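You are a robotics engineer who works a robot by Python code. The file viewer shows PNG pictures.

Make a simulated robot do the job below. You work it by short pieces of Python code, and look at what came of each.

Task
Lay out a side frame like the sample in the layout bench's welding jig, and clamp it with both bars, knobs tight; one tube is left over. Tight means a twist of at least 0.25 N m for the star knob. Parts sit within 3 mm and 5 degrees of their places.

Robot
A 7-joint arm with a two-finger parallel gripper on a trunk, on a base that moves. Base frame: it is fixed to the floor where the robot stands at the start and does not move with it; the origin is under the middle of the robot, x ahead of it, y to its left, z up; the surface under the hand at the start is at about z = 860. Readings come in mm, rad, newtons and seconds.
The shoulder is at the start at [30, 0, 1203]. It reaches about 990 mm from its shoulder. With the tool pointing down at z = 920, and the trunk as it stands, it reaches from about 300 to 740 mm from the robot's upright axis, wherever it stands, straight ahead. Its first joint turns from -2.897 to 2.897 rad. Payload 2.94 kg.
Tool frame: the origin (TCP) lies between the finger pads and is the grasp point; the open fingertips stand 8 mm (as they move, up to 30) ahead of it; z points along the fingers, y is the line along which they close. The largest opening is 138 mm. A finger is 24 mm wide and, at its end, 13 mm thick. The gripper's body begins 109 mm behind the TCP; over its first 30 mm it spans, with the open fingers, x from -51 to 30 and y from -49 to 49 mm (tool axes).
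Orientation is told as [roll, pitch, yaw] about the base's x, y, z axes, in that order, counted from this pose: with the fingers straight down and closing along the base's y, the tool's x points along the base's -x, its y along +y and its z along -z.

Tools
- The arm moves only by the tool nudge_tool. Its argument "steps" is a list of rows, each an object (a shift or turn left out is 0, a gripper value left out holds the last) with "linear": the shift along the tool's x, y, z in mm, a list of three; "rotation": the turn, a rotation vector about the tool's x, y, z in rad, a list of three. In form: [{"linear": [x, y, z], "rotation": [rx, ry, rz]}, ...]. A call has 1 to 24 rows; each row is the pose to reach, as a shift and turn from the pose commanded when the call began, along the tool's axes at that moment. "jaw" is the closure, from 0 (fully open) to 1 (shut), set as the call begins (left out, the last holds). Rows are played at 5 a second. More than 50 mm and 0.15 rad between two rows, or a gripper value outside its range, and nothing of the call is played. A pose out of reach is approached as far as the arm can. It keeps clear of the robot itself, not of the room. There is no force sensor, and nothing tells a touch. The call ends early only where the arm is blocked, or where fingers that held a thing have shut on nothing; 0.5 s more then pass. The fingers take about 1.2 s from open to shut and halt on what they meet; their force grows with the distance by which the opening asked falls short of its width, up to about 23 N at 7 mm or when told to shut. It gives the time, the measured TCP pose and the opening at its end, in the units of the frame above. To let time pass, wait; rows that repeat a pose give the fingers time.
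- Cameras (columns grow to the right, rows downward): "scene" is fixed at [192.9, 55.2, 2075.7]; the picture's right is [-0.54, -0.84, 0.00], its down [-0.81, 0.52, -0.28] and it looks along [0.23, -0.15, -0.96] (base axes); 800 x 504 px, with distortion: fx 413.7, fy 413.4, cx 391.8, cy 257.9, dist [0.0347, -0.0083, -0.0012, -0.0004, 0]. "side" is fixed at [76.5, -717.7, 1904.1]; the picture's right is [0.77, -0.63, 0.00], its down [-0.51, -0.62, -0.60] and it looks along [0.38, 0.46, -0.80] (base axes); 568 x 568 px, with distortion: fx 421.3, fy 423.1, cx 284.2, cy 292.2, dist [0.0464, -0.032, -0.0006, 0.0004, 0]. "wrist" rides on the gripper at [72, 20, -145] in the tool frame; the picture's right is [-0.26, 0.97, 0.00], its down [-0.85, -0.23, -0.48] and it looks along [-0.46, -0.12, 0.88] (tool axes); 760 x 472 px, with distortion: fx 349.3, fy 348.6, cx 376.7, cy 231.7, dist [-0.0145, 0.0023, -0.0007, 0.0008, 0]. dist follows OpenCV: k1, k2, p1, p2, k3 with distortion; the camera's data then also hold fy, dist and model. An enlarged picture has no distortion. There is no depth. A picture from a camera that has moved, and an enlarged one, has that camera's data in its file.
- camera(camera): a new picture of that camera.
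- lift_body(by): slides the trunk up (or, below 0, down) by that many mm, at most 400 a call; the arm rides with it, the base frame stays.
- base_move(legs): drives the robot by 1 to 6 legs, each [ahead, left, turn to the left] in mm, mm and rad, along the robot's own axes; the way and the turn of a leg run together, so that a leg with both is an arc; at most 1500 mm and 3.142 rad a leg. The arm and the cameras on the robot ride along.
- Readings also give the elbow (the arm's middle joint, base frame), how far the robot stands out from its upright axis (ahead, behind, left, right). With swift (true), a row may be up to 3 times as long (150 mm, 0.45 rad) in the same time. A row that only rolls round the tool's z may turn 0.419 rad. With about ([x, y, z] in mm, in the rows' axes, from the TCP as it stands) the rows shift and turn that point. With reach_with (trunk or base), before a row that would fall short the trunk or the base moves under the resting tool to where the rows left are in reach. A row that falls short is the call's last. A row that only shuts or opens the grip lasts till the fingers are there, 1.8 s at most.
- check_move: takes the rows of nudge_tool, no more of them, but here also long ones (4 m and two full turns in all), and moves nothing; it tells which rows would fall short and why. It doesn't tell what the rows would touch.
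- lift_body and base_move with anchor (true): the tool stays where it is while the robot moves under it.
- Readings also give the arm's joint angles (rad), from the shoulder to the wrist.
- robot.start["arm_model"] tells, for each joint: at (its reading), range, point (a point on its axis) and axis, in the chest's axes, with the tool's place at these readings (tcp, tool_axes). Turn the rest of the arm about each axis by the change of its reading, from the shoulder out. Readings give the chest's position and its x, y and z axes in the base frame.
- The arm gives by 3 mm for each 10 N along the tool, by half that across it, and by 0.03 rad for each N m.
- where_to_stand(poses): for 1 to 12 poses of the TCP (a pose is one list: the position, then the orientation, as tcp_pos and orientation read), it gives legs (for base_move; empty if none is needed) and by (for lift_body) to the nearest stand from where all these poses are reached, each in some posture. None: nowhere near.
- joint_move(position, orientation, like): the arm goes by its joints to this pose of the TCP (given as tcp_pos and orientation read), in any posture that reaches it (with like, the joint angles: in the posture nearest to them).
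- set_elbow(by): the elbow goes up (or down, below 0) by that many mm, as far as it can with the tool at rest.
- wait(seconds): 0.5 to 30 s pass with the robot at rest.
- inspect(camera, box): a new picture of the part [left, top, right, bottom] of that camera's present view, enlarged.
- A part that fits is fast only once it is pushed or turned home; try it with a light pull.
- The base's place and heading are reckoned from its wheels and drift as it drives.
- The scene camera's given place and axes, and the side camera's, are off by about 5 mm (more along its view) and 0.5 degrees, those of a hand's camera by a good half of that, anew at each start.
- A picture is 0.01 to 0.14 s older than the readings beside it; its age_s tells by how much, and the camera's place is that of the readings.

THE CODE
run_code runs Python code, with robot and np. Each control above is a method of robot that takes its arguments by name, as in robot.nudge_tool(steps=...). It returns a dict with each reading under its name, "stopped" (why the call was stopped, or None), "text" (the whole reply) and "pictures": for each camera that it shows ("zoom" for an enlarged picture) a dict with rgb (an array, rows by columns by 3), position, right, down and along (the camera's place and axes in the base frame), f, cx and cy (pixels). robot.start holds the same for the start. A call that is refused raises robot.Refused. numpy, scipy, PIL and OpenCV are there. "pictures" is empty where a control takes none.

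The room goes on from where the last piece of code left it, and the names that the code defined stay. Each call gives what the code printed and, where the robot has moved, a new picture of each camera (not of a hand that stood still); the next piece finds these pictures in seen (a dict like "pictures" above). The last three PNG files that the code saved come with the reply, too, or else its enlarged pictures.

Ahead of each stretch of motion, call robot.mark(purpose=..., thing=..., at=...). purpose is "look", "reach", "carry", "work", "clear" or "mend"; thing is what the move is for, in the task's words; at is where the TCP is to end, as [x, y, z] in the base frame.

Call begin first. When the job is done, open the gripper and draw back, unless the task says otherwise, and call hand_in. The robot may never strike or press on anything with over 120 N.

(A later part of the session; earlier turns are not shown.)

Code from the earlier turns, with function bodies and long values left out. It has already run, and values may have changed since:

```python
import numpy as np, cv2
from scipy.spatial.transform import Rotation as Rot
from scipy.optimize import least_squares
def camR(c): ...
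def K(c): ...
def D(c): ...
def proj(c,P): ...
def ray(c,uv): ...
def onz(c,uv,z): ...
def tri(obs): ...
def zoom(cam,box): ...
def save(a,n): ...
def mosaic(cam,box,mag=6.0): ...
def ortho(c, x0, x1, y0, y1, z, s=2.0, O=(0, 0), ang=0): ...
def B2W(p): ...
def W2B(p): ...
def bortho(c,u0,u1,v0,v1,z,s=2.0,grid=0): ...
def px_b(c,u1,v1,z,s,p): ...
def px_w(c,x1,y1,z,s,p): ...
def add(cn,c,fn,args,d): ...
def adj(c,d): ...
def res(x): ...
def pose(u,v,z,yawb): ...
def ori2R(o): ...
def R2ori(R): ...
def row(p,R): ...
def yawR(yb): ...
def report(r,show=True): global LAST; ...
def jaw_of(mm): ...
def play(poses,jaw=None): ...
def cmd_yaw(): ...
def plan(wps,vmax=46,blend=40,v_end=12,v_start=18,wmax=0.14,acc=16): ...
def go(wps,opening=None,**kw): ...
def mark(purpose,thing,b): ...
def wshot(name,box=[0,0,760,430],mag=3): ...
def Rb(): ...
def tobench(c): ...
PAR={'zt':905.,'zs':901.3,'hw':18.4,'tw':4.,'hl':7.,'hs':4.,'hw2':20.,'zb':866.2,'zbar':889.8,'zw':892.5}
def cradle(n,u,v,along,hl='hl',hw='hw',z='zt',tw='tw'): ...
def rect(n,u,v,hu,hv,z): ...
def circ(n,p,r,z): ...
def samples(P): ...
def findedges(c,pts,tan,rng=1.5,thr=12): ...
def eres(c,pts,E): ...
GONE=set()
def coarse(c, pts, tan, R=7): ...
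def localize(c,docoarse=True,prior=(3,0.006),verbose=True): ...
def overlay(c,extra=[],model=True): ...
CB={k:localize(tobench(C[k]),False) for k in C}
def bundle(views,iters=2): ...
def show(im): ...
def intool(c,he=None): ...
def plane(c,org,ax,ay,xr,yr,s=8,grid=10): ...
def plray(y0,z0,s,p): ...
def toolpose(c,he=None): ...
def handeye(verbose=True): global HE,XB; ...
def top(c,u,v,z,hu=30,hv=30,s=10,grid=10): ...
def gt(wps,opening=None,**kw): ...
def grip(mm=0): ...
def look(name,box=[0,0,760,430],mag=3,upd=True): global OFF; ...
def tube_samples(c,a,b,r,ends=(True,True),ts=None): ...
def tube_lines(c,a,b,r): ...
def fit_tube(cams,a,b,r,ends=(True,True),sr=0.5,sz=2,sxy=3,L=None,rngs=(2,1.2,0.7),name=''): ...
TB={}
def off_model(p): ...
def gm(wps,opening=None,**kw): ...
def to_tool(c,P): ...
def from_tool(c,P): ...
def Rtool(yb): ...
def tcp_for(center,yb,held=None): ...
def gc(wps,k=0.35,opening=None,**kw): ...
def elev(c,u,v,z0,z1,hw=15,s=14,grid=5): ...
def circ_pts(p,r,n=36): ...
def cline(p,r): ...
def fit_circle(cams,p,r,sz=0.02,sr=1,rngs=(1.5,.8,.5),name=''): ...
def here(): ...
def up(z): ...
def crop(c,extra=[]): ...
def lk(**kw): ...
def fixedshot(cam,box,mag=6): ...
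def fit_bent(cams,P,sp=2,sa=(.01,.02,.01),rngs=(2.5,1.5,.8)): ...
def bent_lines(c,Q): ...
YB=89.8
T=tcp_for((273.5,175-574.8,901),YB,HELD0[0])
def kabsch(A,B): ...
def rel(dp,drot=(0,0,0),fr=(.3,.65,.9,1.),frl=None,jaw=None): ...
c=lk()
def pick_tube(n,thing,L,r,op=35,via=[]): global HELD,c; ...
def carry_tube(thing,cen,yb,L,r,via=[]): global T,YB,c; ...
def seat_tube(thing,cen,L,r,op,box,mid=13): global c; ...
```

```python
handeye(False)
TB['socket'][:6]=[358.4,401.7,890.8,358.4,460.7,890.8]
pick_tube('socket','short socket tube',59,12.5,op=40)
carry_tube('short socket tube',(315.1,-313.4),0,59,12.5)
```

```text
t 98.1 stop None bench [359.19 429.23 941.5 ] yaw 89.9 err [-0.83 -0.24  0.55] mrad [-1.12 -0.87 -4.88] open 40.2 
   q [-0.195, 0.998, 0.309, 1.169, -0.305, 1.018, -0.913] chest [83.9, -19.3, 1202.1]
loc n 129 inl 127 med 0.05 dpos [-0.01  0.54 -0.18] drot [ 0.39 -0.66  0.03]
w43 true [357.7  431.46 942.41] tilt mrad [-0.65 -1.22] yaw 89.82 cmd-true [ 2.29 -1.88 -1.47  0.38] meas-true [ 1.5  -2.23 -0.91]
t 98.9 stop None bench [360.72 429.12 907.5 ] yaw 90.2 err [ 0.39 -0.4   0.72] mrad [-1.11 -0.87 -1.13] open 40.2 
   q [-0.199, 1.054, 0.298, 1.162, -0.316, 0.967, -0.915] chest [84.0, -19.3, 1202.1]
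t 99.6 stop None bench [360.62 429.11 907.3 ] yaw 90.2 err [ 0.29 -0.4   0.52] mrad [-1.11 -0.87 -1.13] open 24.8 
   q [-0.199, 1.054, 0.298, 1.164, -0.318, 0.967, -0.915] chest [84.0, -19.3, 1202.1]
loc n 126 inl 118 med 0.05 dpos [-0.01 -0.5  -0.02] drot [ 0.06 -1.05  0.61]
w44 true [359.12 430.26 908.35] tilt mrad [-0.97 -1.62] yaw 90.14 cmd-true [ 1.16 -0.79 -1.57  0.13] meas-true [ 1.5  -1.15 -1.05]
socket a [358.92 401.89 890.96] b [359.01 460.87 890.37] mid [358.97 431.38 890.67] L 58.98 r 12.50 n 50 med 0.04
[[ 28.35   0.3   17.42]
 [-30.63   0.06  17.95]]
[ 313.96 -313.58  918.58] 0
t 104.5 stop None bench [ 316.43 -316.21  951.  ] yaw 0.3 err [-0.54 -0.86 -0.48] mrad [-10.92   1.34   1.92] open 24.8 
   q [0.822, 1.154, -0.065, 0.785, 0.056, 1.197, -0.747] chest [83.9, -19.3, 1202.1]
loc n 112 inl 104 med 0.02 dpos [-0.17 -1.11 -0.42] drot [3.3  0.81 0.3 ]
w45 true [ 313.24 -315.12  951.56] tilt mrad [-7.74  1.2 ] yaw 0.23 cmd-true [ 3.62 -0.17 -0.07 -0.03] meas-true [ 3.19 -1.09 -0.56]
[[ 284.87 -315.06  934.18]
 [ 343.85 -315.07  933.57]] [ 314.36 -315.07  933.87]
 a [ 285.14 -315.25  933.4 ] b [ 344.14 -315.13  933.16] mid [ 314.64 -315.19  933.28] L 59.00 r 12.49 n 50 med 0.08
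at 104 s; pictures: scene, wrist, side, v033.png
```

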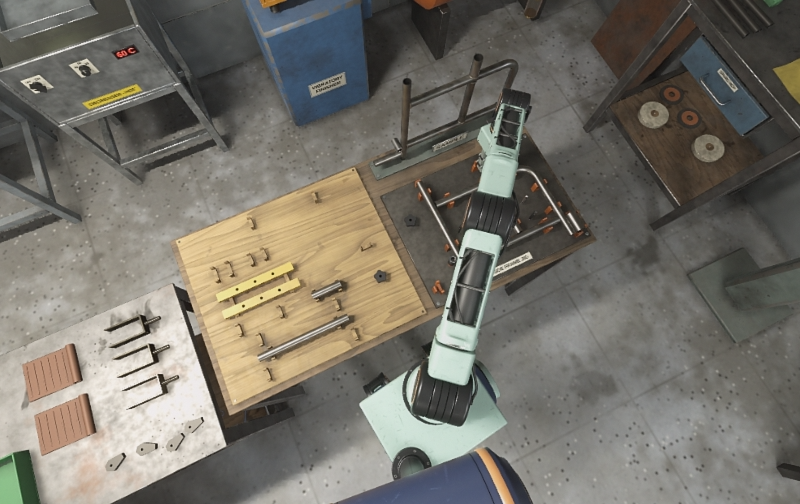

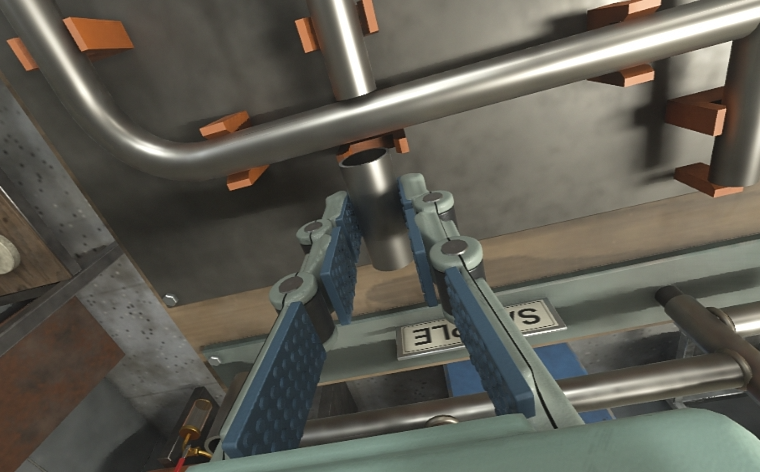

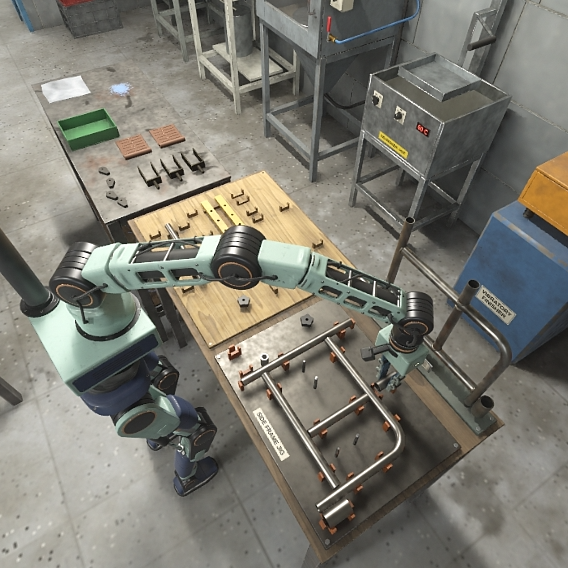

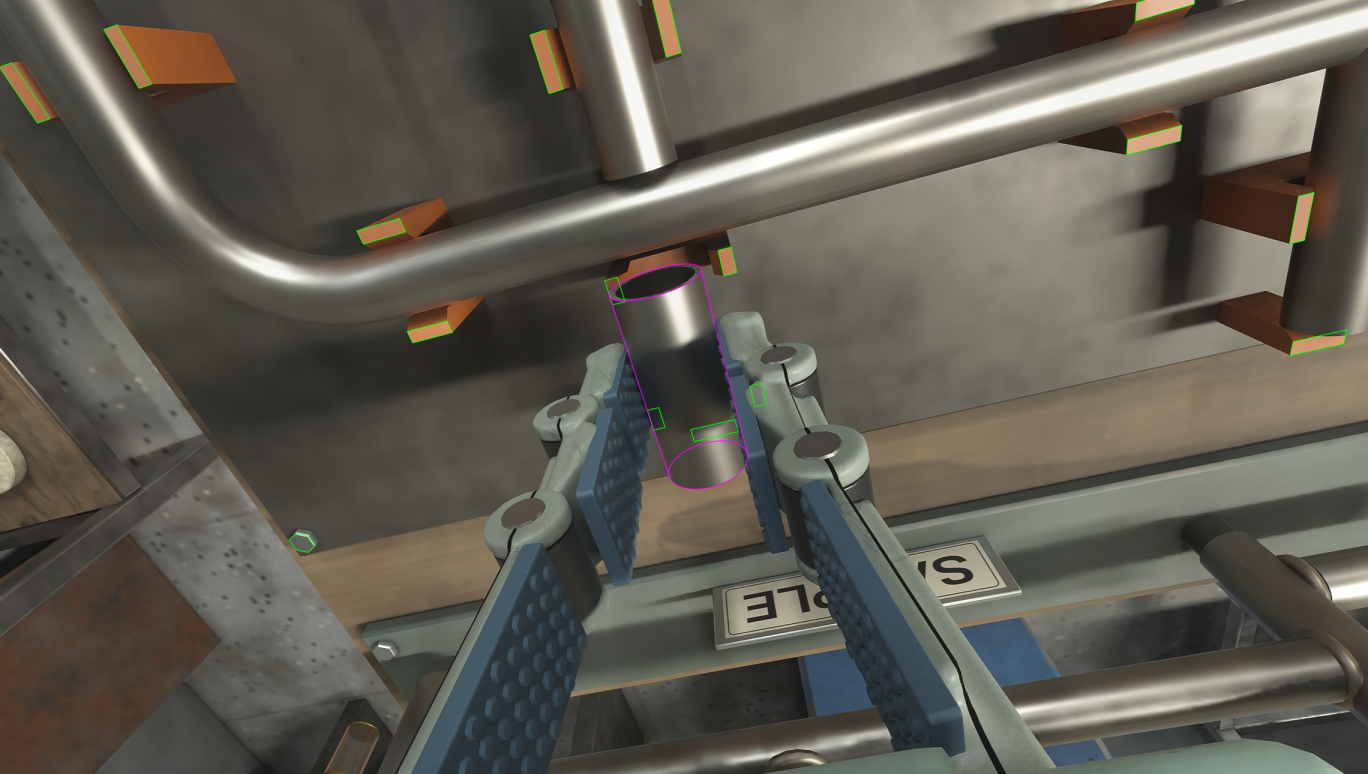

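```python
seat_tube('short socket tube',(315.1,-313.4),59,12.5,36,[335,345,430,440])
```

```text
t 105.5 stop None bench [ 316.1  -315.95  932.  ] yaw 0.1 err [-1.25 -1.2   1.06] mrad [-4.22 -1.49 -0.31] open 24.8 
   q [0.824, 1.18, -0.061, 0.791, 0.059, 1.169, -0.744] chest [84.0, -19.3, 1202.1]
loc n 94 inl 88 med 0.01 dpos [ 0.04  0.09 -0.69] drot [ 0.8   0.91 -0.4 ]
w46 true [ 313.09 -314.06  932.33] tilt mrad [-3.24 -0.65] yaw -0.04 cmd-true [ 4.1  -0.54 -1.39  0.14] meas-true [ 3.01 -1.89 -0.33]
[[ 284.75 -313.8   914.9 ]
 [ 343.73 -314.08  914.4 ]] [ 314.24 -313.94  914.65]
t 106.6 stop None bench [ 317.98 -314.1   917.  ] yaw 0.1 err [0.19 0.24 0.65] mrad [-4.22 -1.49 -1.28] open 24.8 
   q [0.822, 1.204, -0.061, 0.782, 0.059, 1.152, -0.742] chest [83.9, -19.2, 1202.1]
loc n 77 inl 72 med 0.00 dpos [-0.49 -1.25  0.53] drot [ 0.93  1.34 -0.35]
w47 true [ 314.37 -313.53  918.51] tilt mrad [-3.11 -0.22] yaw -0.04 cmd-true [ 3.45 -0.82 -2.16  0.19] meas-true [ 3.61 -0.56 -1.51]
[[ 286.03 -313.27  901.09]
 [ 345.01 -313.55  900.57]] [ 315.52 -313.41  900.83]
 a [ 285.95 -313.27  901.22] b [ 344.95 -313.66  900.46] mid [ 315.45 -313.46  900.84] L 59.00 r 12.50 n 48 med 0.05
t 107.2 stop None bench [ 318.03 -315.3   915.6 ] yaw 0.1 err [ 0.09 -0.96 -0.75] mrad [-3.97  0.5  -1.27] open 36.1 
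   q [0.822, 1.206, -0.061, 0.784, 0.059, 1.152, -0.742] chest [84.0, -19.3, 1202.1]
loc n 84 inl 78 med 0.00 dpos [-0.71  0.19  0.58] drot [ 0.16  0.51 -0.13]
w48 true [ 314.33 -313.39  917.24] tilt mrad [-3.88  0.94] yaw -0.03 cmd-true [ 3.5  -0.97 -0.88  0.18] meas-true [ 3.7  -1.91 -1.64]
final a [ 286.01 -313.39  901.02] b [ 344.98 -313.46  900.38] mid [ 315.5  -313.43  900.7 ] L 58.98 r 12.50 n 95 med 0.04
at 107 s; pictures: scene, wrist, side, v034.png
```

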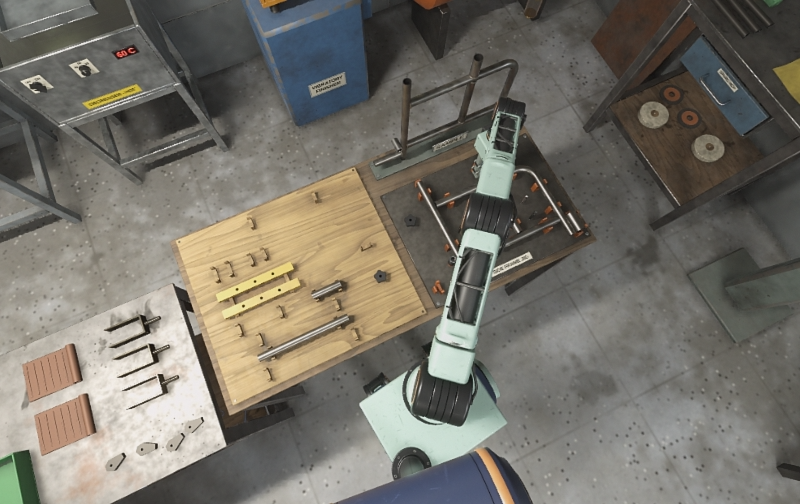

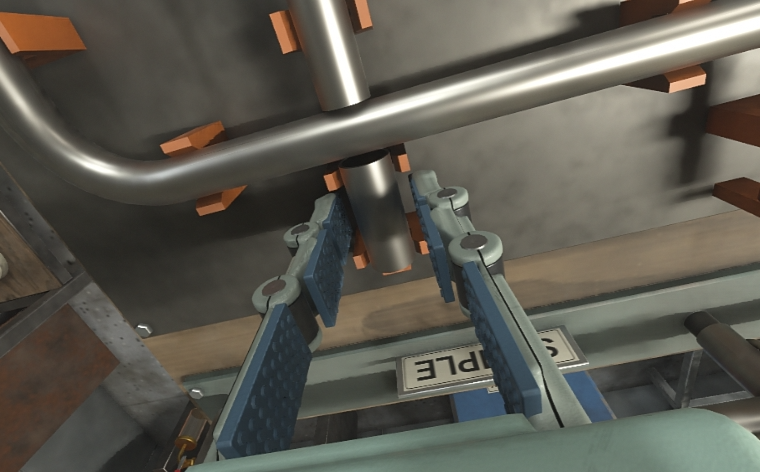

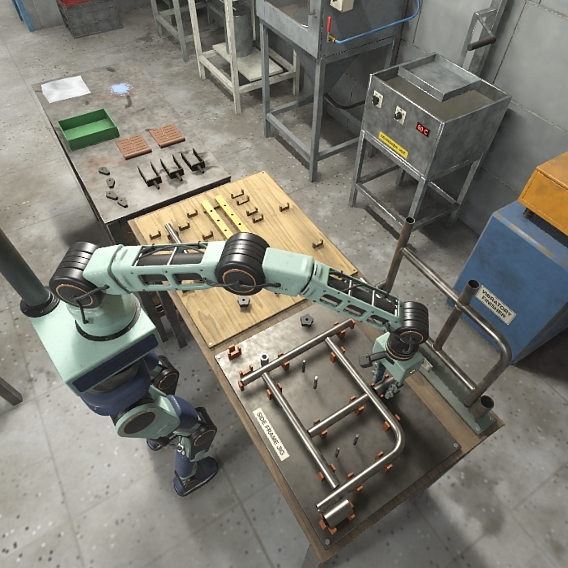

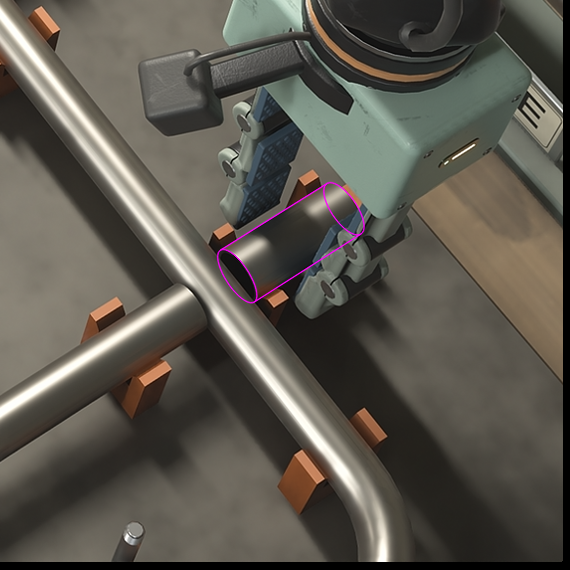

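```python
handeye(False)
pick_tube('lever','89 mm tube (tipping lever)',88.5,11,op=36)
carry_tube('89 mm tube (tipping lever)',(38.55,-56.9),90,88.5,11)
```

```text
t 111.3 stop None bench [173.91 279.38 940.2 ] yaw 90.1 err [-1.54  0.09 -0.65] mrad [-2.11 -0.75 -1.88] open 36.1 
   q [0.042, 0.518, 0.332, 2.145, -0.33, 0.525, -0.906] chest [83.9, -19.4, 1202.1]
loc n 162 inl 155 med 0.01 dpos [ 0.91 -0.17 -0.47] drot [ 0.    1.56 -1.83]
w49 true [172.81 281.15 940.86] tilt mrad [-2.02  0.96] yaw 89.88 cmd-true [ 2.63 -1.66 -0.01  0.32] meas-true [ 1.1  -1.77 -0.66]
t 112.1 stop None bench [174.99 278.81 906.1 ] yaw 90.1 err [-0.85 -0.7  -1.2 ] mrad [-2.11 -0.75 -2.69] open 35.5 
   q [0.0, 0.599, 0.283, 2.143, -0.375, 0.447, -0.866] chest [84.0, -19.3, 1202.1]
t 112.8 stop None bench [174.89 278.79 906.1 ] yaw 90.1 err [-0.95 -0.7  -1.2 ] mrad [-2.11 -0.75 -2.69] open 22.0 
   q [0.0, 0.597, 0.283, 2.145, -0.375, 0.447, -0.867] chest [84.0, -19.3, 1202.1]
loc n 102 inl 97 med 0.01 dpos [-0.23  0.67  0.62] drot [ 0.33  1.19 -0.95]
w50 true [172.62 281.47 907.88] tilt mrad [-1.7   0.58] yaw 89.93 cmd-true [ 3.12 -1.86 -0.58  0.31] meas-true [ 2.27 -2.67 -1.78]
lever a [172.47 237.18 890.83] b [172.57 325.68 890.74] mid [172.52 281.43 890.79] L 88.50 r 11.00 n 44 med 0.02
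[[ 44.25   0.09  17.12]
 [-44.25   0.09  17.06]]
[ 38.64 -56.9  917.99] 90
t 115.9 stop None bench [ 40.21 -59.89 950.4 ] yaw 90.1 err [-1.04 -0.65 -0.38] mrad [-0.12 -0.99 -1.88] open 22.0 
   q [0.937, 0.314, 0.131, 2.445, -0.11, 0.387, -2.154] chest [84.0, -19.3, 1202.1]
loc n 80 inl 70 med 0.03 dpos [-0.51  0.39  0.22] drot [-1.11  2.02 -1.02]
w51 true [ 36.96 -57.46 951.72] tilt mrad [-1.13  1.41] yaw 89.93 cmd-true [ 4.21 -1.66 -0.94  0.27] meas-true [ 3.26 -2.43 -1.32]
[[  36.79 -101.73  934.65]
 [  36.9   -13.23  934.61]] [ 36.84 -57.48 934.63]
 a [  36.77 -101.67  934.43] b [ 36.91 -13.17 934.65] mid [ 36.84 -57.42 934.54] L 88.50 r 11.00 n 45 med 0.05
at 116 s; pictures: scene, wrist, side, v035.png
```

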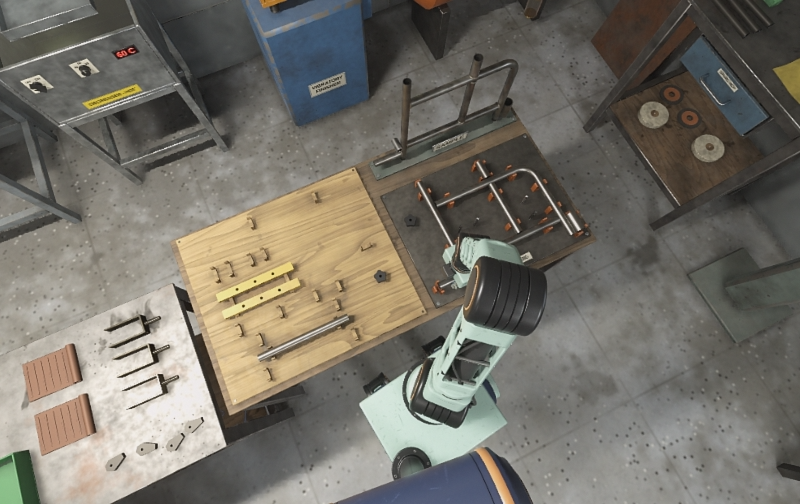

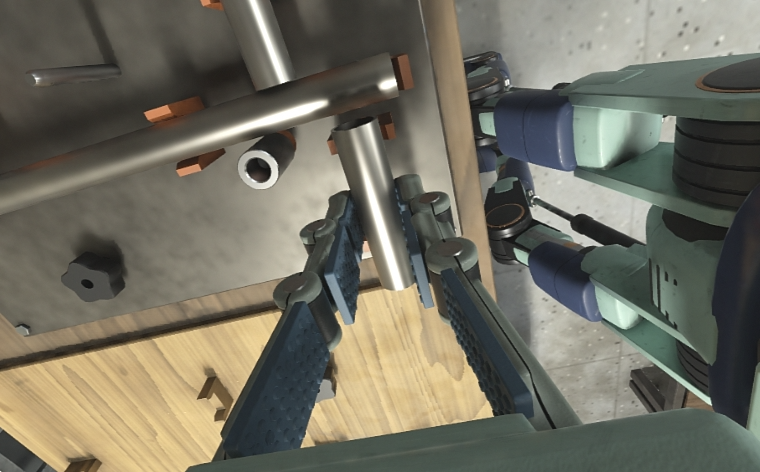

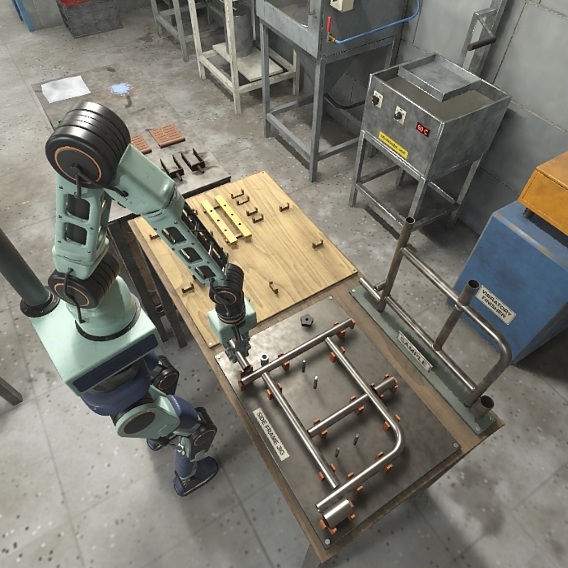

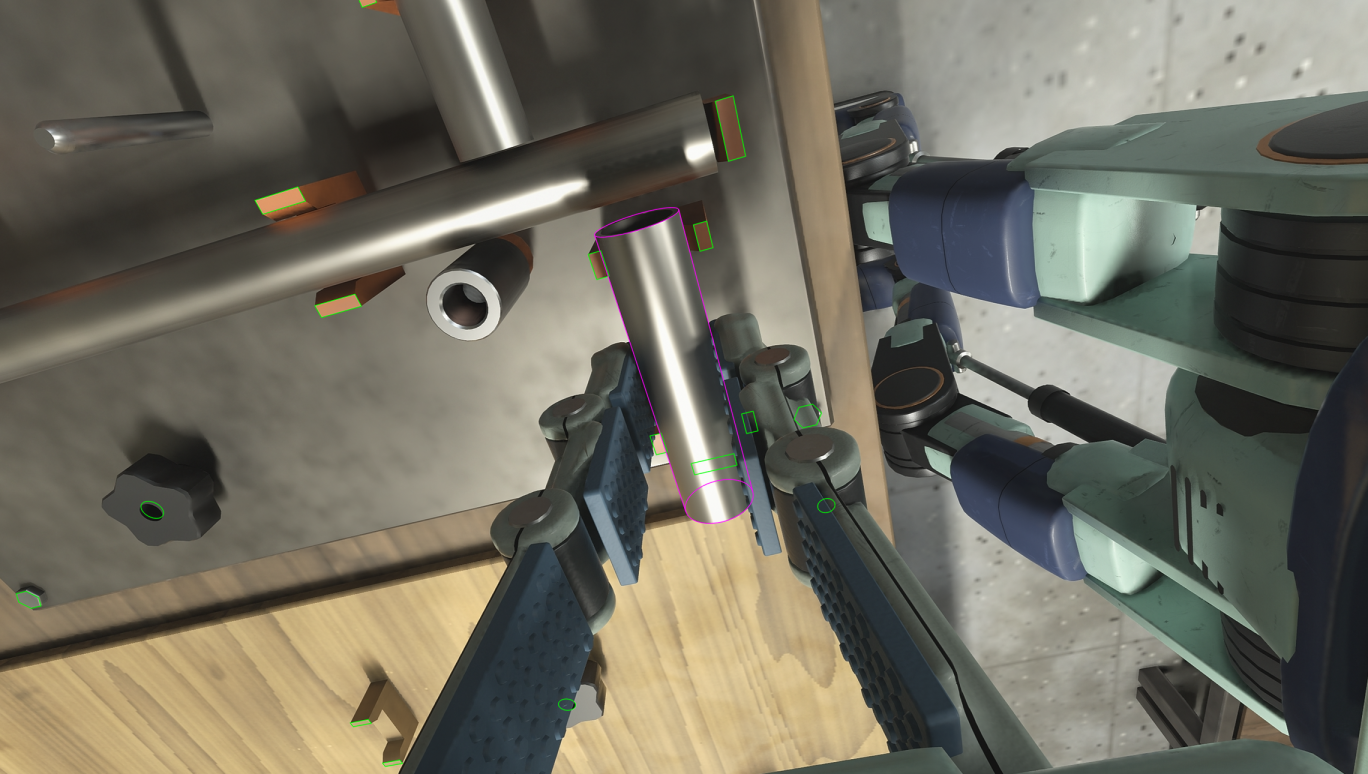

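```python
seat_tube('89 mm tube (tipping lever)',(38.55,-56.9),88.5,11,33,[200,310,295,405])
```

```text
t 117.1 stop None bench [ 40.57 -60.35 930.6 ] yaw 90.1 err [-1.53 -1.3   0.7 ] mrad [-0.12 -0.99 -2.43] open 22.0 
   q [0.915, 0.379, 0.112, 2.443, -0.133, 0.325, -2.128] chest [84.0, -19.3, 1202.1]
loc n 74 inl 66 med 0.03 dpos [0.97 0.64 0.25] drot [-0.82  2.51 -1.43]
w52 true [ 38.75 -57.63 931.96] tilt mrad [-0.84  1.91] yaw 89.91 cmd-true [ 3.18 -1.23 -2.07  0.32] meas-true [ 1.83 -2.71 -1.36]
[[  38.55 -101.9   914.88]
 [  38.7   -13.4   914.87]] [ 38.63 -57.65 914.87]
t 118.2 stop None bench [ 41.32 -59.04 916.3 ] yaw 90.1 err [-0.47 -0.66  1.11] mrad [-1.86  1.24 -3.62] open 22.0 
   q [0.895, 0.424, 0.094, 2.442, -0.148, 0.279, -2.11] chest [83.8, -19.3, 1202.1]
loc n 77 inl 63 med 0.05 dpos [1.17 0.28 0.92] drot [-2.49  4.95 -0.72]
w53 true [ 39.28 -56.92 918.16] tilt mrad [-4.51  6.35] yaw 89.95 cmd-true [ 2.42 -1.41 -2.97  0.35] meas-true [ 2.04 -2.12 -1.86]
[[  39.04 -101.25  901.24]
 [  39.12  -12.75  900.91]] [ 39.08 -57.   901.07]
 a [  39.04 -101.22  901.25] b [ 39.11 -12.72 900.94] mid [ 39.07 -56.97 901.09] L 88.50 r 11.00 n 45 med 0.03
t 118.7 stop None bench [ 41.2  -58.15 916.6 ] yaw 90.1 err [-0.47  0.24  1.41] mrad [-0.87  1.11 -2.62] open 32.8 
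   q [0.895, 0.428, 0.094, 2.442, -0.148, 0.276, -2.11] chest [83.9, -19.3, 1202.1]
loc n 80 inl 70 med 0.05 dpos [ 1.24 -0.2  -0.34] drot [-5.25  4.21 -1.8 ]
w54 true [ 39.42 -56.93 917.02] tilt mrad [-6.27  5.61] yaw 89.94 cmd-true [ 2.27 -1.4  -1.83  0.36] meas-true [ 1.78 -1.22 -0.42]
final a [  39.11 -100.94  900.21] b [ 39.07 -12.44 900.56] mid [ 39.09 -56.69 900.38] L 88.50 r 11.01 n 86 med 0.04
at 119 s; pictures: scene, wrist, side, v036.png
```

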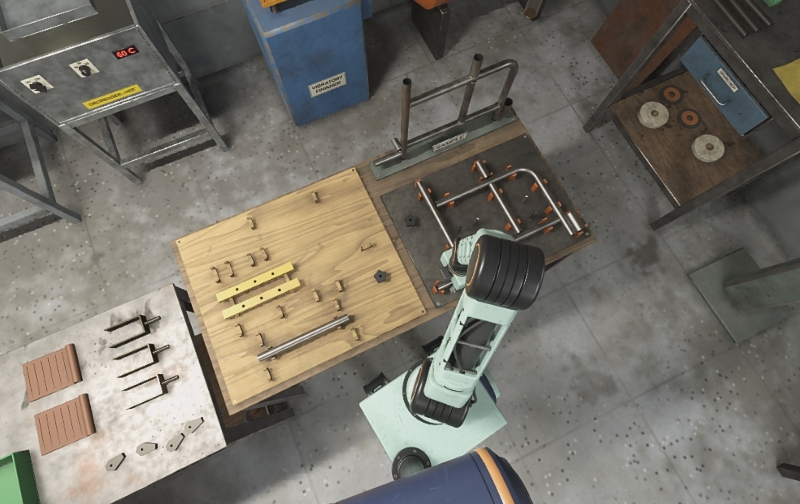

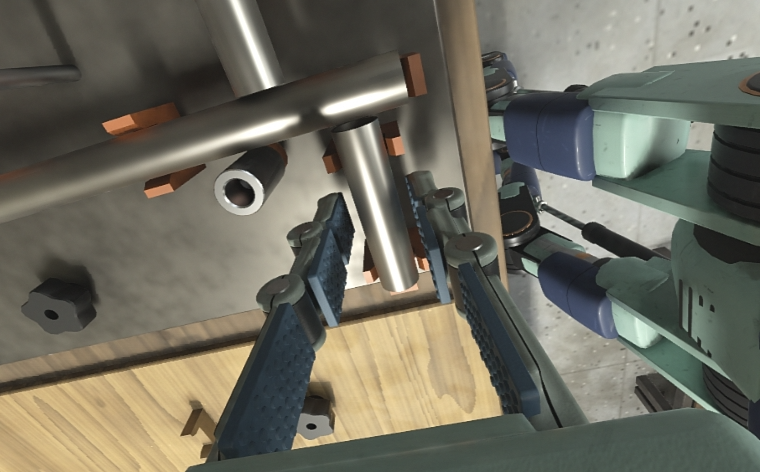

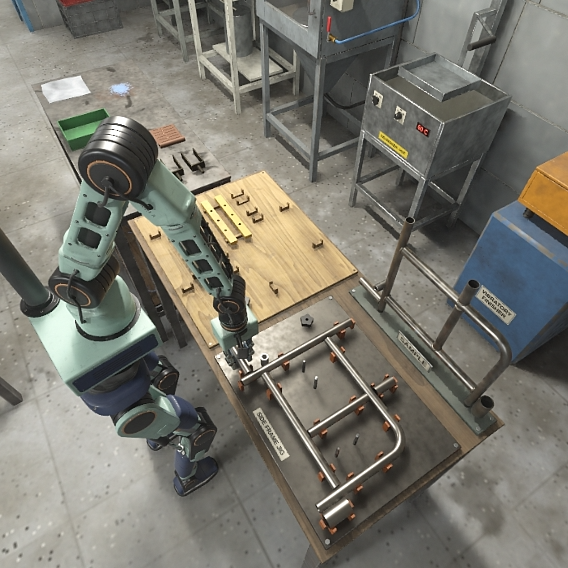

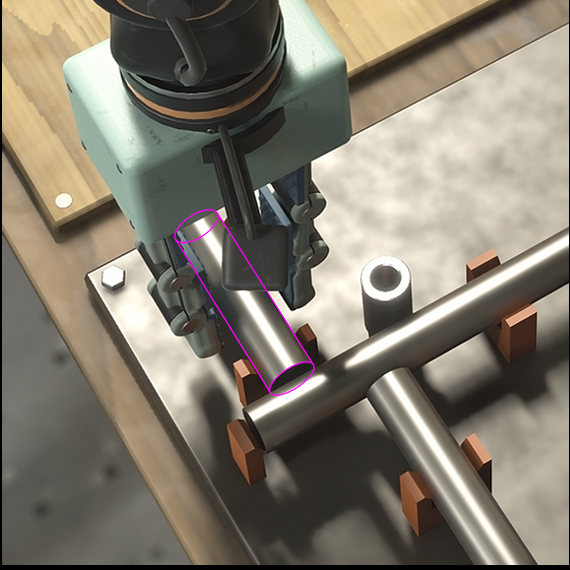

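```python
y=fit_circle([CB['w19'],CB['w22'],CB['w20']],(PAR['k3u'],PAR['k3v'],890),4.27,sr=.1,name='k3'); PAR['k3u'],PAR['k3v']=y[:2]
for k in ('w51','w52','w53','w54'): CB[k]=localize(CB[k],False)
handeye(False)
def bar_model():
    pts=[];tan=[]
    for s in (-55,0,55):
        p,t=circ_pts((0,s,0),4.3,20); pts+=list(p);tan+=list(t)
    for s in np.linspace(-110,110,16):
        for sg in (1,-1): pts.append([12.52*sg,s,0]);tan.append([0,1,0])
    for s in (-8,0,8):
        for sg in (1,-1): pts.append([s,116*sg,0]);tan.append([1,0,0])
    return np.array(pts,float),np.array(tan,float)
BP,BTN=bar_model()
def fit_bar(cams,p,R,sp=(2,2,1),sa=(.01,.005,.02),rngs=(2,1,.5)):
    x=np.zeros(6); tf=lambda x:(p+x[:3],Rot.from_rotvec(x[3:]).as_matrix()@R)
    for rng in rngs:
        q,S=tf(x); Es=[findedges(c,BP@S.T+q,BTN@S.T,rng) for c in cams]; fs=rng/4
        def raw(x):
            q,S=tf(x); return np.concatenate([eres(c,BP@S.T+q,E) for c,E in zip(cams,Es)])
        def f(x):
            r_=raw(x)/fs; return np.r_[np.sign(r_)*np.sqrt(np.log1p(r_*r_)),x[:3]/np.array(sp),x[3:]/np.array(sa)]
        x=least_squares(f,x,x_scale=[1,1,1,.005,.005,.005]).x
    q,S=tf(x); print('bar top centre',q,'rpy deg',Rot.from_matrix(S).as_euler('xyz',degrees=True),'n',len(raw(x)),'med %.2f'%np.median(abs(raw(x)))); return q,S
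def bar_lines(q,S): return [np.array([[-12.5,-116,0],[12.5,-116,0],[12.5,116,0],[-12.5,116,0],[-12.5,-116,0]])@S.T+q]+[cline((0,s,0),4.3)@S.T+q for s in (-55,0,55)]
def pick_bar(n):
    global c,HB
    G=(PAR[n+'u'],PAR[n+'v']); mark('reach','clamp bar',[*G,902])
    gm([up(998),(*G,998,90),(*G,935,90)],opening=38,blend=[35,35],v_start=12,v_end=7)
    c=lk(); gc([(*G,902,90)],k=0.5,v_start=12,v_end=7)
    grip(0); GONE.add(n)
    c=lk(); q,S=fit_bar([c],np.r_[G,890.],np.eye(3),sp=(2,2,.3),sa=(.003,.003,.02)); p,R=toolpose(c); HB=(R.T@(q-p),R.T@S); print(HB[0])
    assert 22<LAST['opening']<27
def held_bar(c):
    p,R=toolpose(c); return p+R@HB[0],R@HB[1]
pick_bar('barN')
crop(c,bar_lines(*held_bar(c)))
```

```text
k3 circle [265.51 -36.39 890.     4.28] n 108 med 0.01
loc n 87 inl 80 med 0.03 dpos [-0.05  0.08  0.07] drot [-0.4  -0.17 -0.05]
loc n 81 inl 76 med 0.04 dpos [-0.21  0.15 -0.04] drot [-0.72 -1.14 -0.17]
loc n 77 inl 69 med 0.03 dpos [-0.82 -0.45 -0.46] drot [ 2.91 -4.99 -0.02]
loc n 84 inl 78 med 0.04 dpos [-0.77 -0.69 -0.52] drot [ 4.33 -4.83  0.28]
t 122.5 stop None bench [232.82 456.72 932.  ] yaw 90.2 err [-0.68 -2.63 -1.78] mrad [-3.36  5.45  0.11] open 38.0 
   q [-0.269, 0.799, 0.353, 1.621, -0.356, 0.789, -0.667] chest [84.1, -19.2, 1202.1]
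loc n 167 inl 157 med 0.05 dpos [-0.88  1.12  0.73] drot [ 0.77 -1.98 -2.48]
w55 true [230.8  459.8  934.05] tilt mrad [-3.27  3.41] yaw 89.96 cmd-true [ 2.36 -0.39 -0.27  0.24] meas-true [ 2.02 -3.08 -2.05]
t 123.3 stop None bench [233.21 460.8  901.  ] yaw 90.2 err [-0.26  0.67 -0.25] mrad [-2.61  3.34 -0.21] open 38.0 
   q [-0.286, 0.86, 0.33, 1.611, -0.377, 0.735, -0.653] chest [83.9, -19.3, 1202.1]
t 124.0 stop None bench [233.12 460.69 901.2 ] yaw 90.1 err [-0.36  0.57 -0.05] mrad [-2.98  0.37 -1.21] open 24.6 
   q [-0.286, 0.86, 0.33, 1.613, -0.377, 0.735, -0.651] chest [83.9, -19.3, 1202.1]
loc n 114 inl 107 med 0.02 dpos [ 0.39 -1.31 -0.2 ] drot [ 0.65  0.39 -1.44]
w56 true [231.96 461.34 902.26] tilt mrad [-2.38  0.78] yaw 89.96 cmd-true [ 1.6  -1.17 -1.    0.25] meas-true [ 1.17 -0.65 -1.06]
bar top centre [231.78 461.22 890.2 ] rpy deg [-0.07 -0.02 -0.05] n 90 med 0.13
[ 0.09  0.17 12.05]
at 124 s; pictures: scene, wrist, side, v037.png
```

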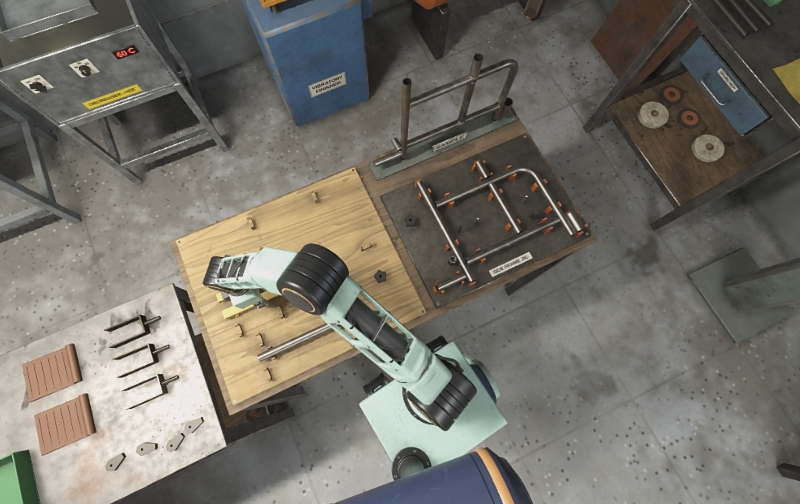

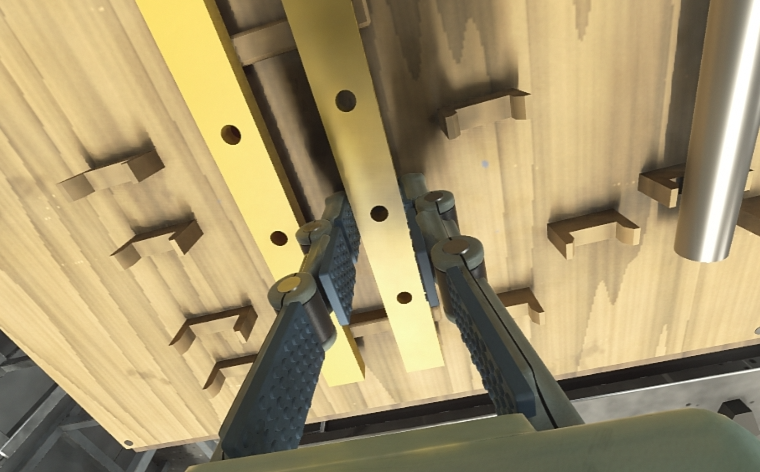

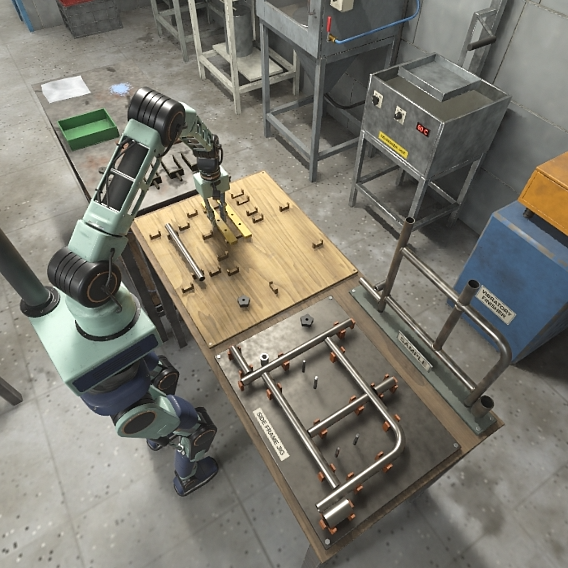

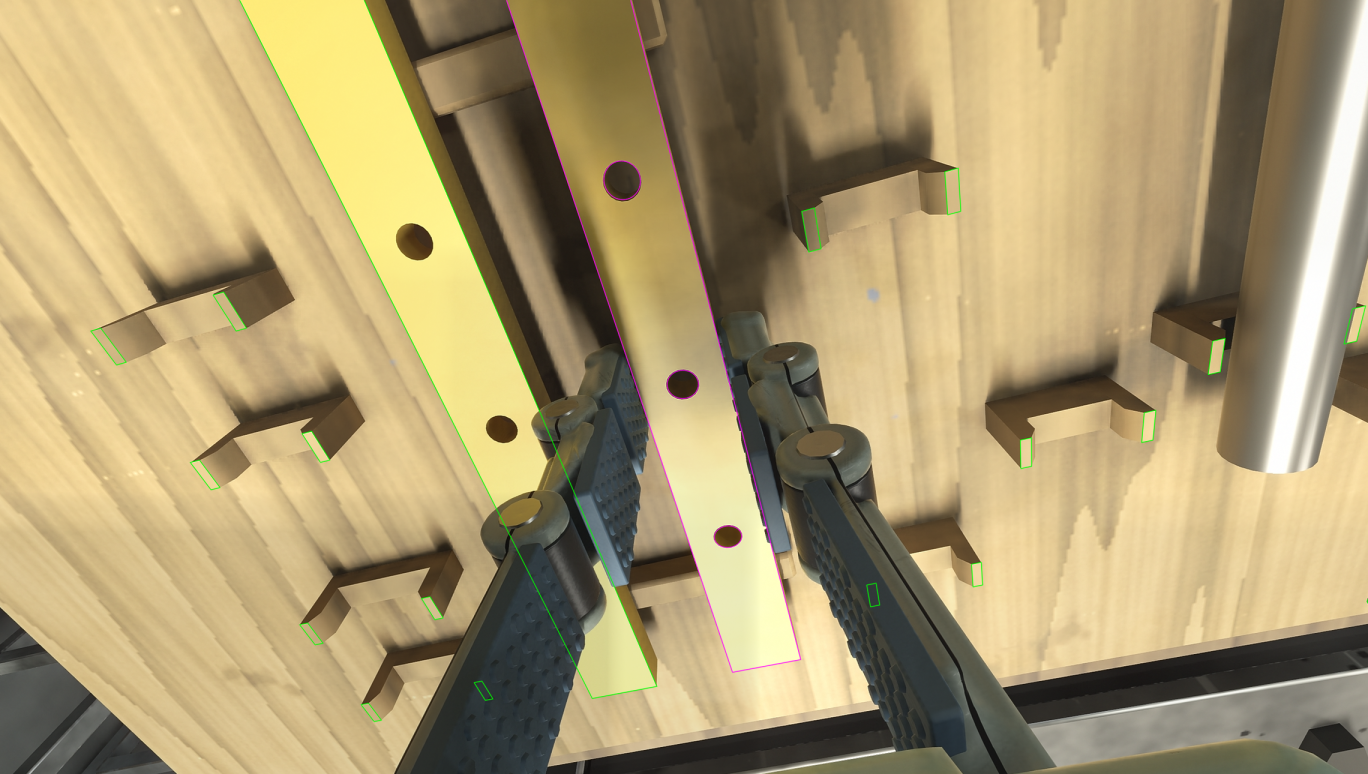

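```python
q,S=held_bar(c)
for s_ in (-55,0,55): fit_circle([c],q+S@[0,s_,0],4.3)
show(np.hstack([top(c,*(q+S@[0,s_,0]),8,8,25,2) for s_ in (-55,0,55)]))
def carry_bar(cen,yb):
    global T,c,YB,HB
    S=Rtool(90)@HB[1]; YB=yb-np.degrees(np.arctan2(S[1,0],S[0,0]))
    T=tcp_for((*cen,924),YB,HB[0]); print(T,YB); mark('carry','clamp bar',T)
    gm([up(1005),(T[0],T[1],1005,YB),(T[0],T[1],T[2]+32,YB)],blend=[45,18],v_end=4,acc=12,v_start=12)
    c=lk(); print(held_bar(c)[0]); q,S=fit_bar([c],*held_bar(c),sp=(1,1,.3)); crop(c,bar_lines(q,S))
S1=np.array([173.55,-213.36]); S2=np.array([173.55,-381.38])
carry_bar(S1,90)
gc([(T[0],T[1],T[2]+21,YB)],k=0.5,v_start=4,v_end=3,acc=1)
c=lk(); print(held_bar(c)[0]); q,S=fit_bar([c],*held_bar(c),sp=(1,1,.3))
```

```text
circle [231.78 406.38 890.27   4.47] n 36 med 0.00
 circle [231.82 461.24 890.2    4.46] n 36 med 0.00
 circle [231.83 516.12 890.14   4.44] n 36 med 0.00
[ 173.72 -213.27  936.05] 90.01453926038926
t 128.5 stop None bench [ 175.16 -214.31  966.1 ] yaw 90.1 err [-1.22  1.12 -0.68] mrad [-2.85  1.36 -1.13] open 25.0 
   q [1.084, 0.661, 0.271, 1.738, -0.243, 0.773, -2.138] chest [84.1, -19.3, 1202.6]
loc n 173 inl 159 med 0.05 dpos [-0.76 -0.14  0.4 ] drot [ 0.77  0.08 -1.65]
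w57 true [ 171.71 -212.36  967.83] tilt mrad [-2.26  1.48] yaw 89.95 cmd-true [ 4.81 -2.9  -1.04  0.26] meas-true [ 3.45 -1.94 -1.73]
[ 171.52 -212.49  955.77]
bar top centre [ 171.48 -212.48  955.91] rpy deg [-0.15 -0.03 -0.07] n 90 med 0.14
t 129.4 stop None bench [ 176.88 -216.71  957.4 ] yaw 90.1 err [-0.77 -0.9   1.5 ] mrad [-1.86  1.24 -1.67] open 25.0 
   q [1.079, 0.686, 0.267, 1.73, -0.248, 0.759, -2.135] chest [84.1, -19.5, 1202.6]
loc n 168 inl 150 med 0.05 dpos [-0.41  0.79 -0.66] drot [ 0.37  0.34 -1.77]
w58 true [ 173.74 -213.9   958.03] tilt mrad [-1.66  1.74] yaw 89.95 cmd-true [ 3.78 -1.82 -2.14  0.3 ] meas-true [ 3.13 -2.81 -0.63]
[ 173.55 -214.01  945.98]
bar top centre [ 173.5  -214.    946.21] rpy deg [-0.19  0.01 -0.09] n 90 med 0.10
at 129 s; pictures: scene, wrist, side, v038.png, v039.png
```

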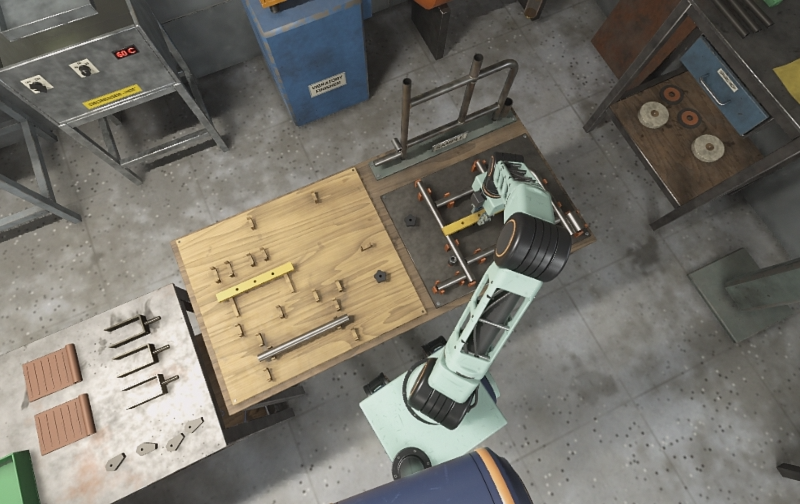

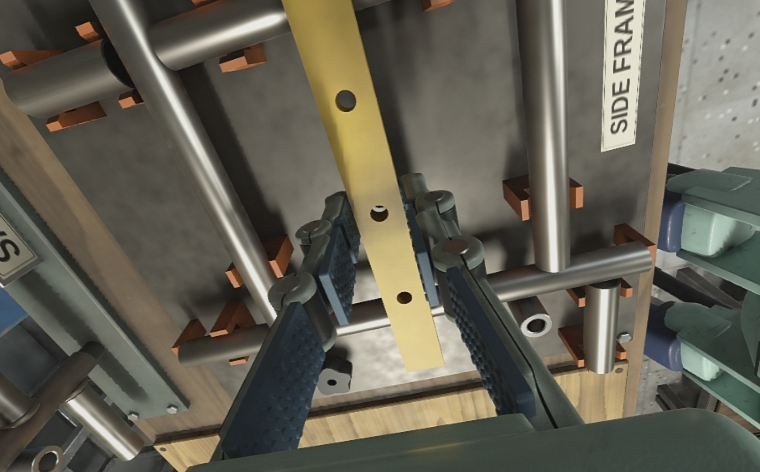

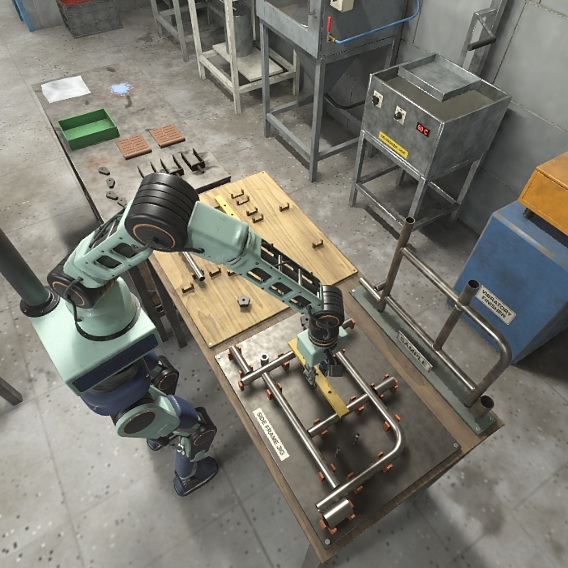

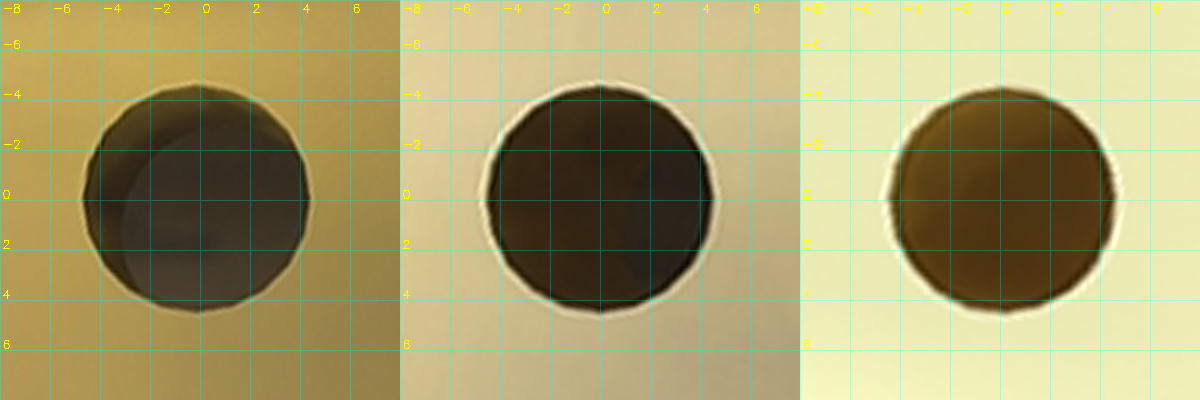

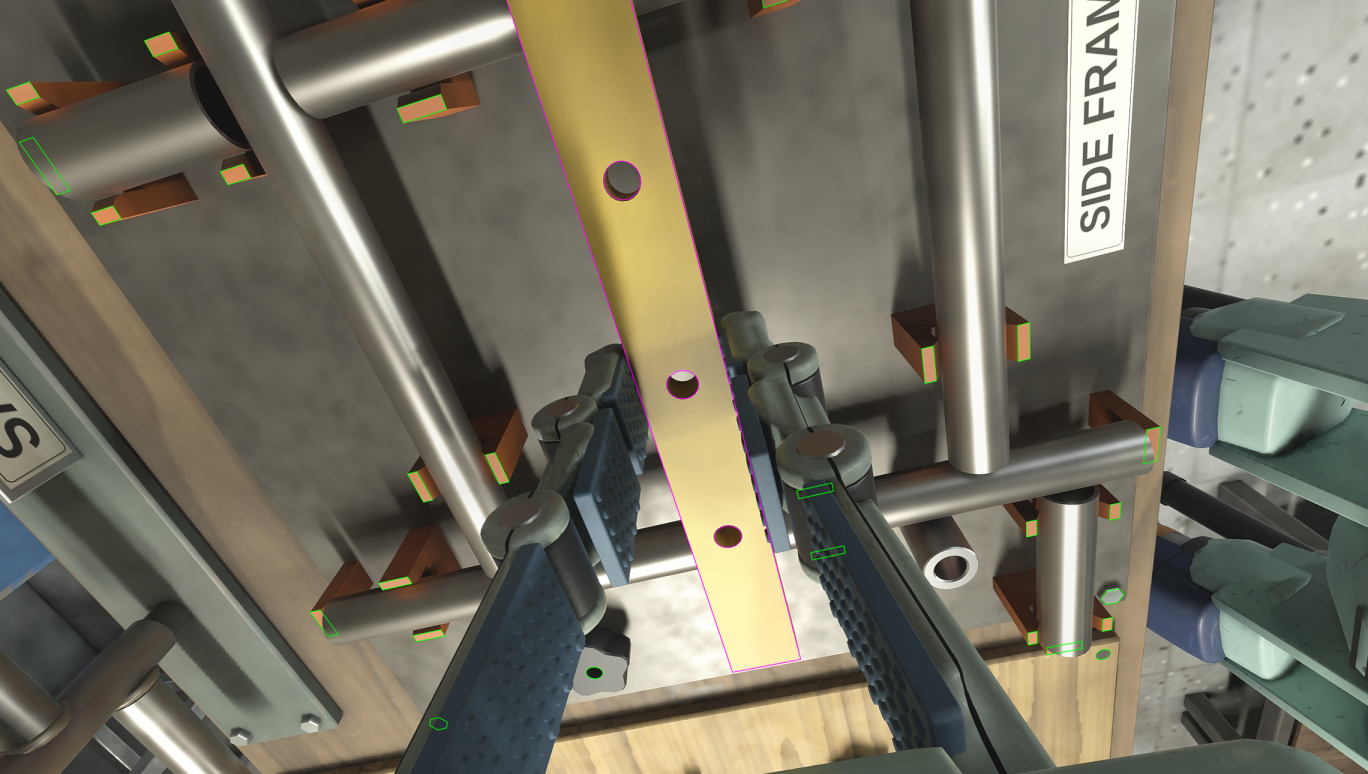

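```python
BP[:60]=np.vstack([circ_pts((0,s_,0),4.47,20)[0] for s_ in (-55,0,55)])
def seat_bar():
    global c
    gc([(T[0],T[1],T[2]+18,YB),(T[0],T[1],T[2]-0.8,YB)],k=0.8,blend=1,v_start=2.5,v_end=3.5,acc=0.6)
    c=lk(); print(held_bar(c)[0]); q,S=fit_bar([c],*held_bar(c),sp=(1,1,2))
    if q[2]<925:
        mark('clear','clamp bar',T+[0,0,65]); grip(38); c=lk(); q,S=fit_bar([c],q,S,sp=(1,1,2))
    else: print('NOT SEATED')
    crop(c,bar_lines(q,S))
seat_bar()
```

```text
t 130.9 stop None bench [ 175.95 -215.01  935.1 ] yaw 90.1 err [-1.33  0.28  1.81] mrad [-2.73  2.35 -2.53] open 25.0 
   q [1.07, 0.726, 0.255, 1.735, -0.26, 0.714, -2.124] chest [83.9, -19.3, 1202.6]
loc n 159 inl 143 med 0.04 dpos [ 0.34 -0.39 -0.18] drot [ 1.19 -1.12 -1.43]
w59 true [ 173.75 -213.26  936.3 ] tilt mrad [-1.85  1.28] yaw 89.96 cmd-true [ 3.56 -1.87 -3.01  0.33] meas-true [ 2.21 -1.75 -1.2 ]
[ 173.56 -213.38  924.25]
bar top centre [ 173.62 -213.15  923.79] rpy deg [ 0.06 -0.02  0.  ] n 85 med 0.03
t 131.8 stop None bench [ 177.32 -214.64  932.9 ] yaw 90.1 err [ 0.07  0.48 -0.39] mrad [-2.98  0.37 -2.53] open 37.9 
   q [1.07, 0.728, 0.255, 1.735, -0.262, 0.712, -2.124] chest [84.0, -19.3, 1202.5]
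loc n 156 inl 145 med 0.04 dpos [-0.69 -0.83  0.95] drot [ 1.26  0.41 -1.44]
w60 true [ 173.86 -213.31  935.2 ] tilt mrad [-1.78  0.8 ] yaw 89.96 cmd-true [ 3.45 -1.81 -1.91  0.33] meas-true [ 3.46 -1.33 -2.3 ]
bar top centre [ 173.71 -213.22  923.85] rpy deg [ 0.02 -0.11 -0.  ] n 88 med 0.04
at 132 s; pictures: scene, wrist, side, v040.png
```

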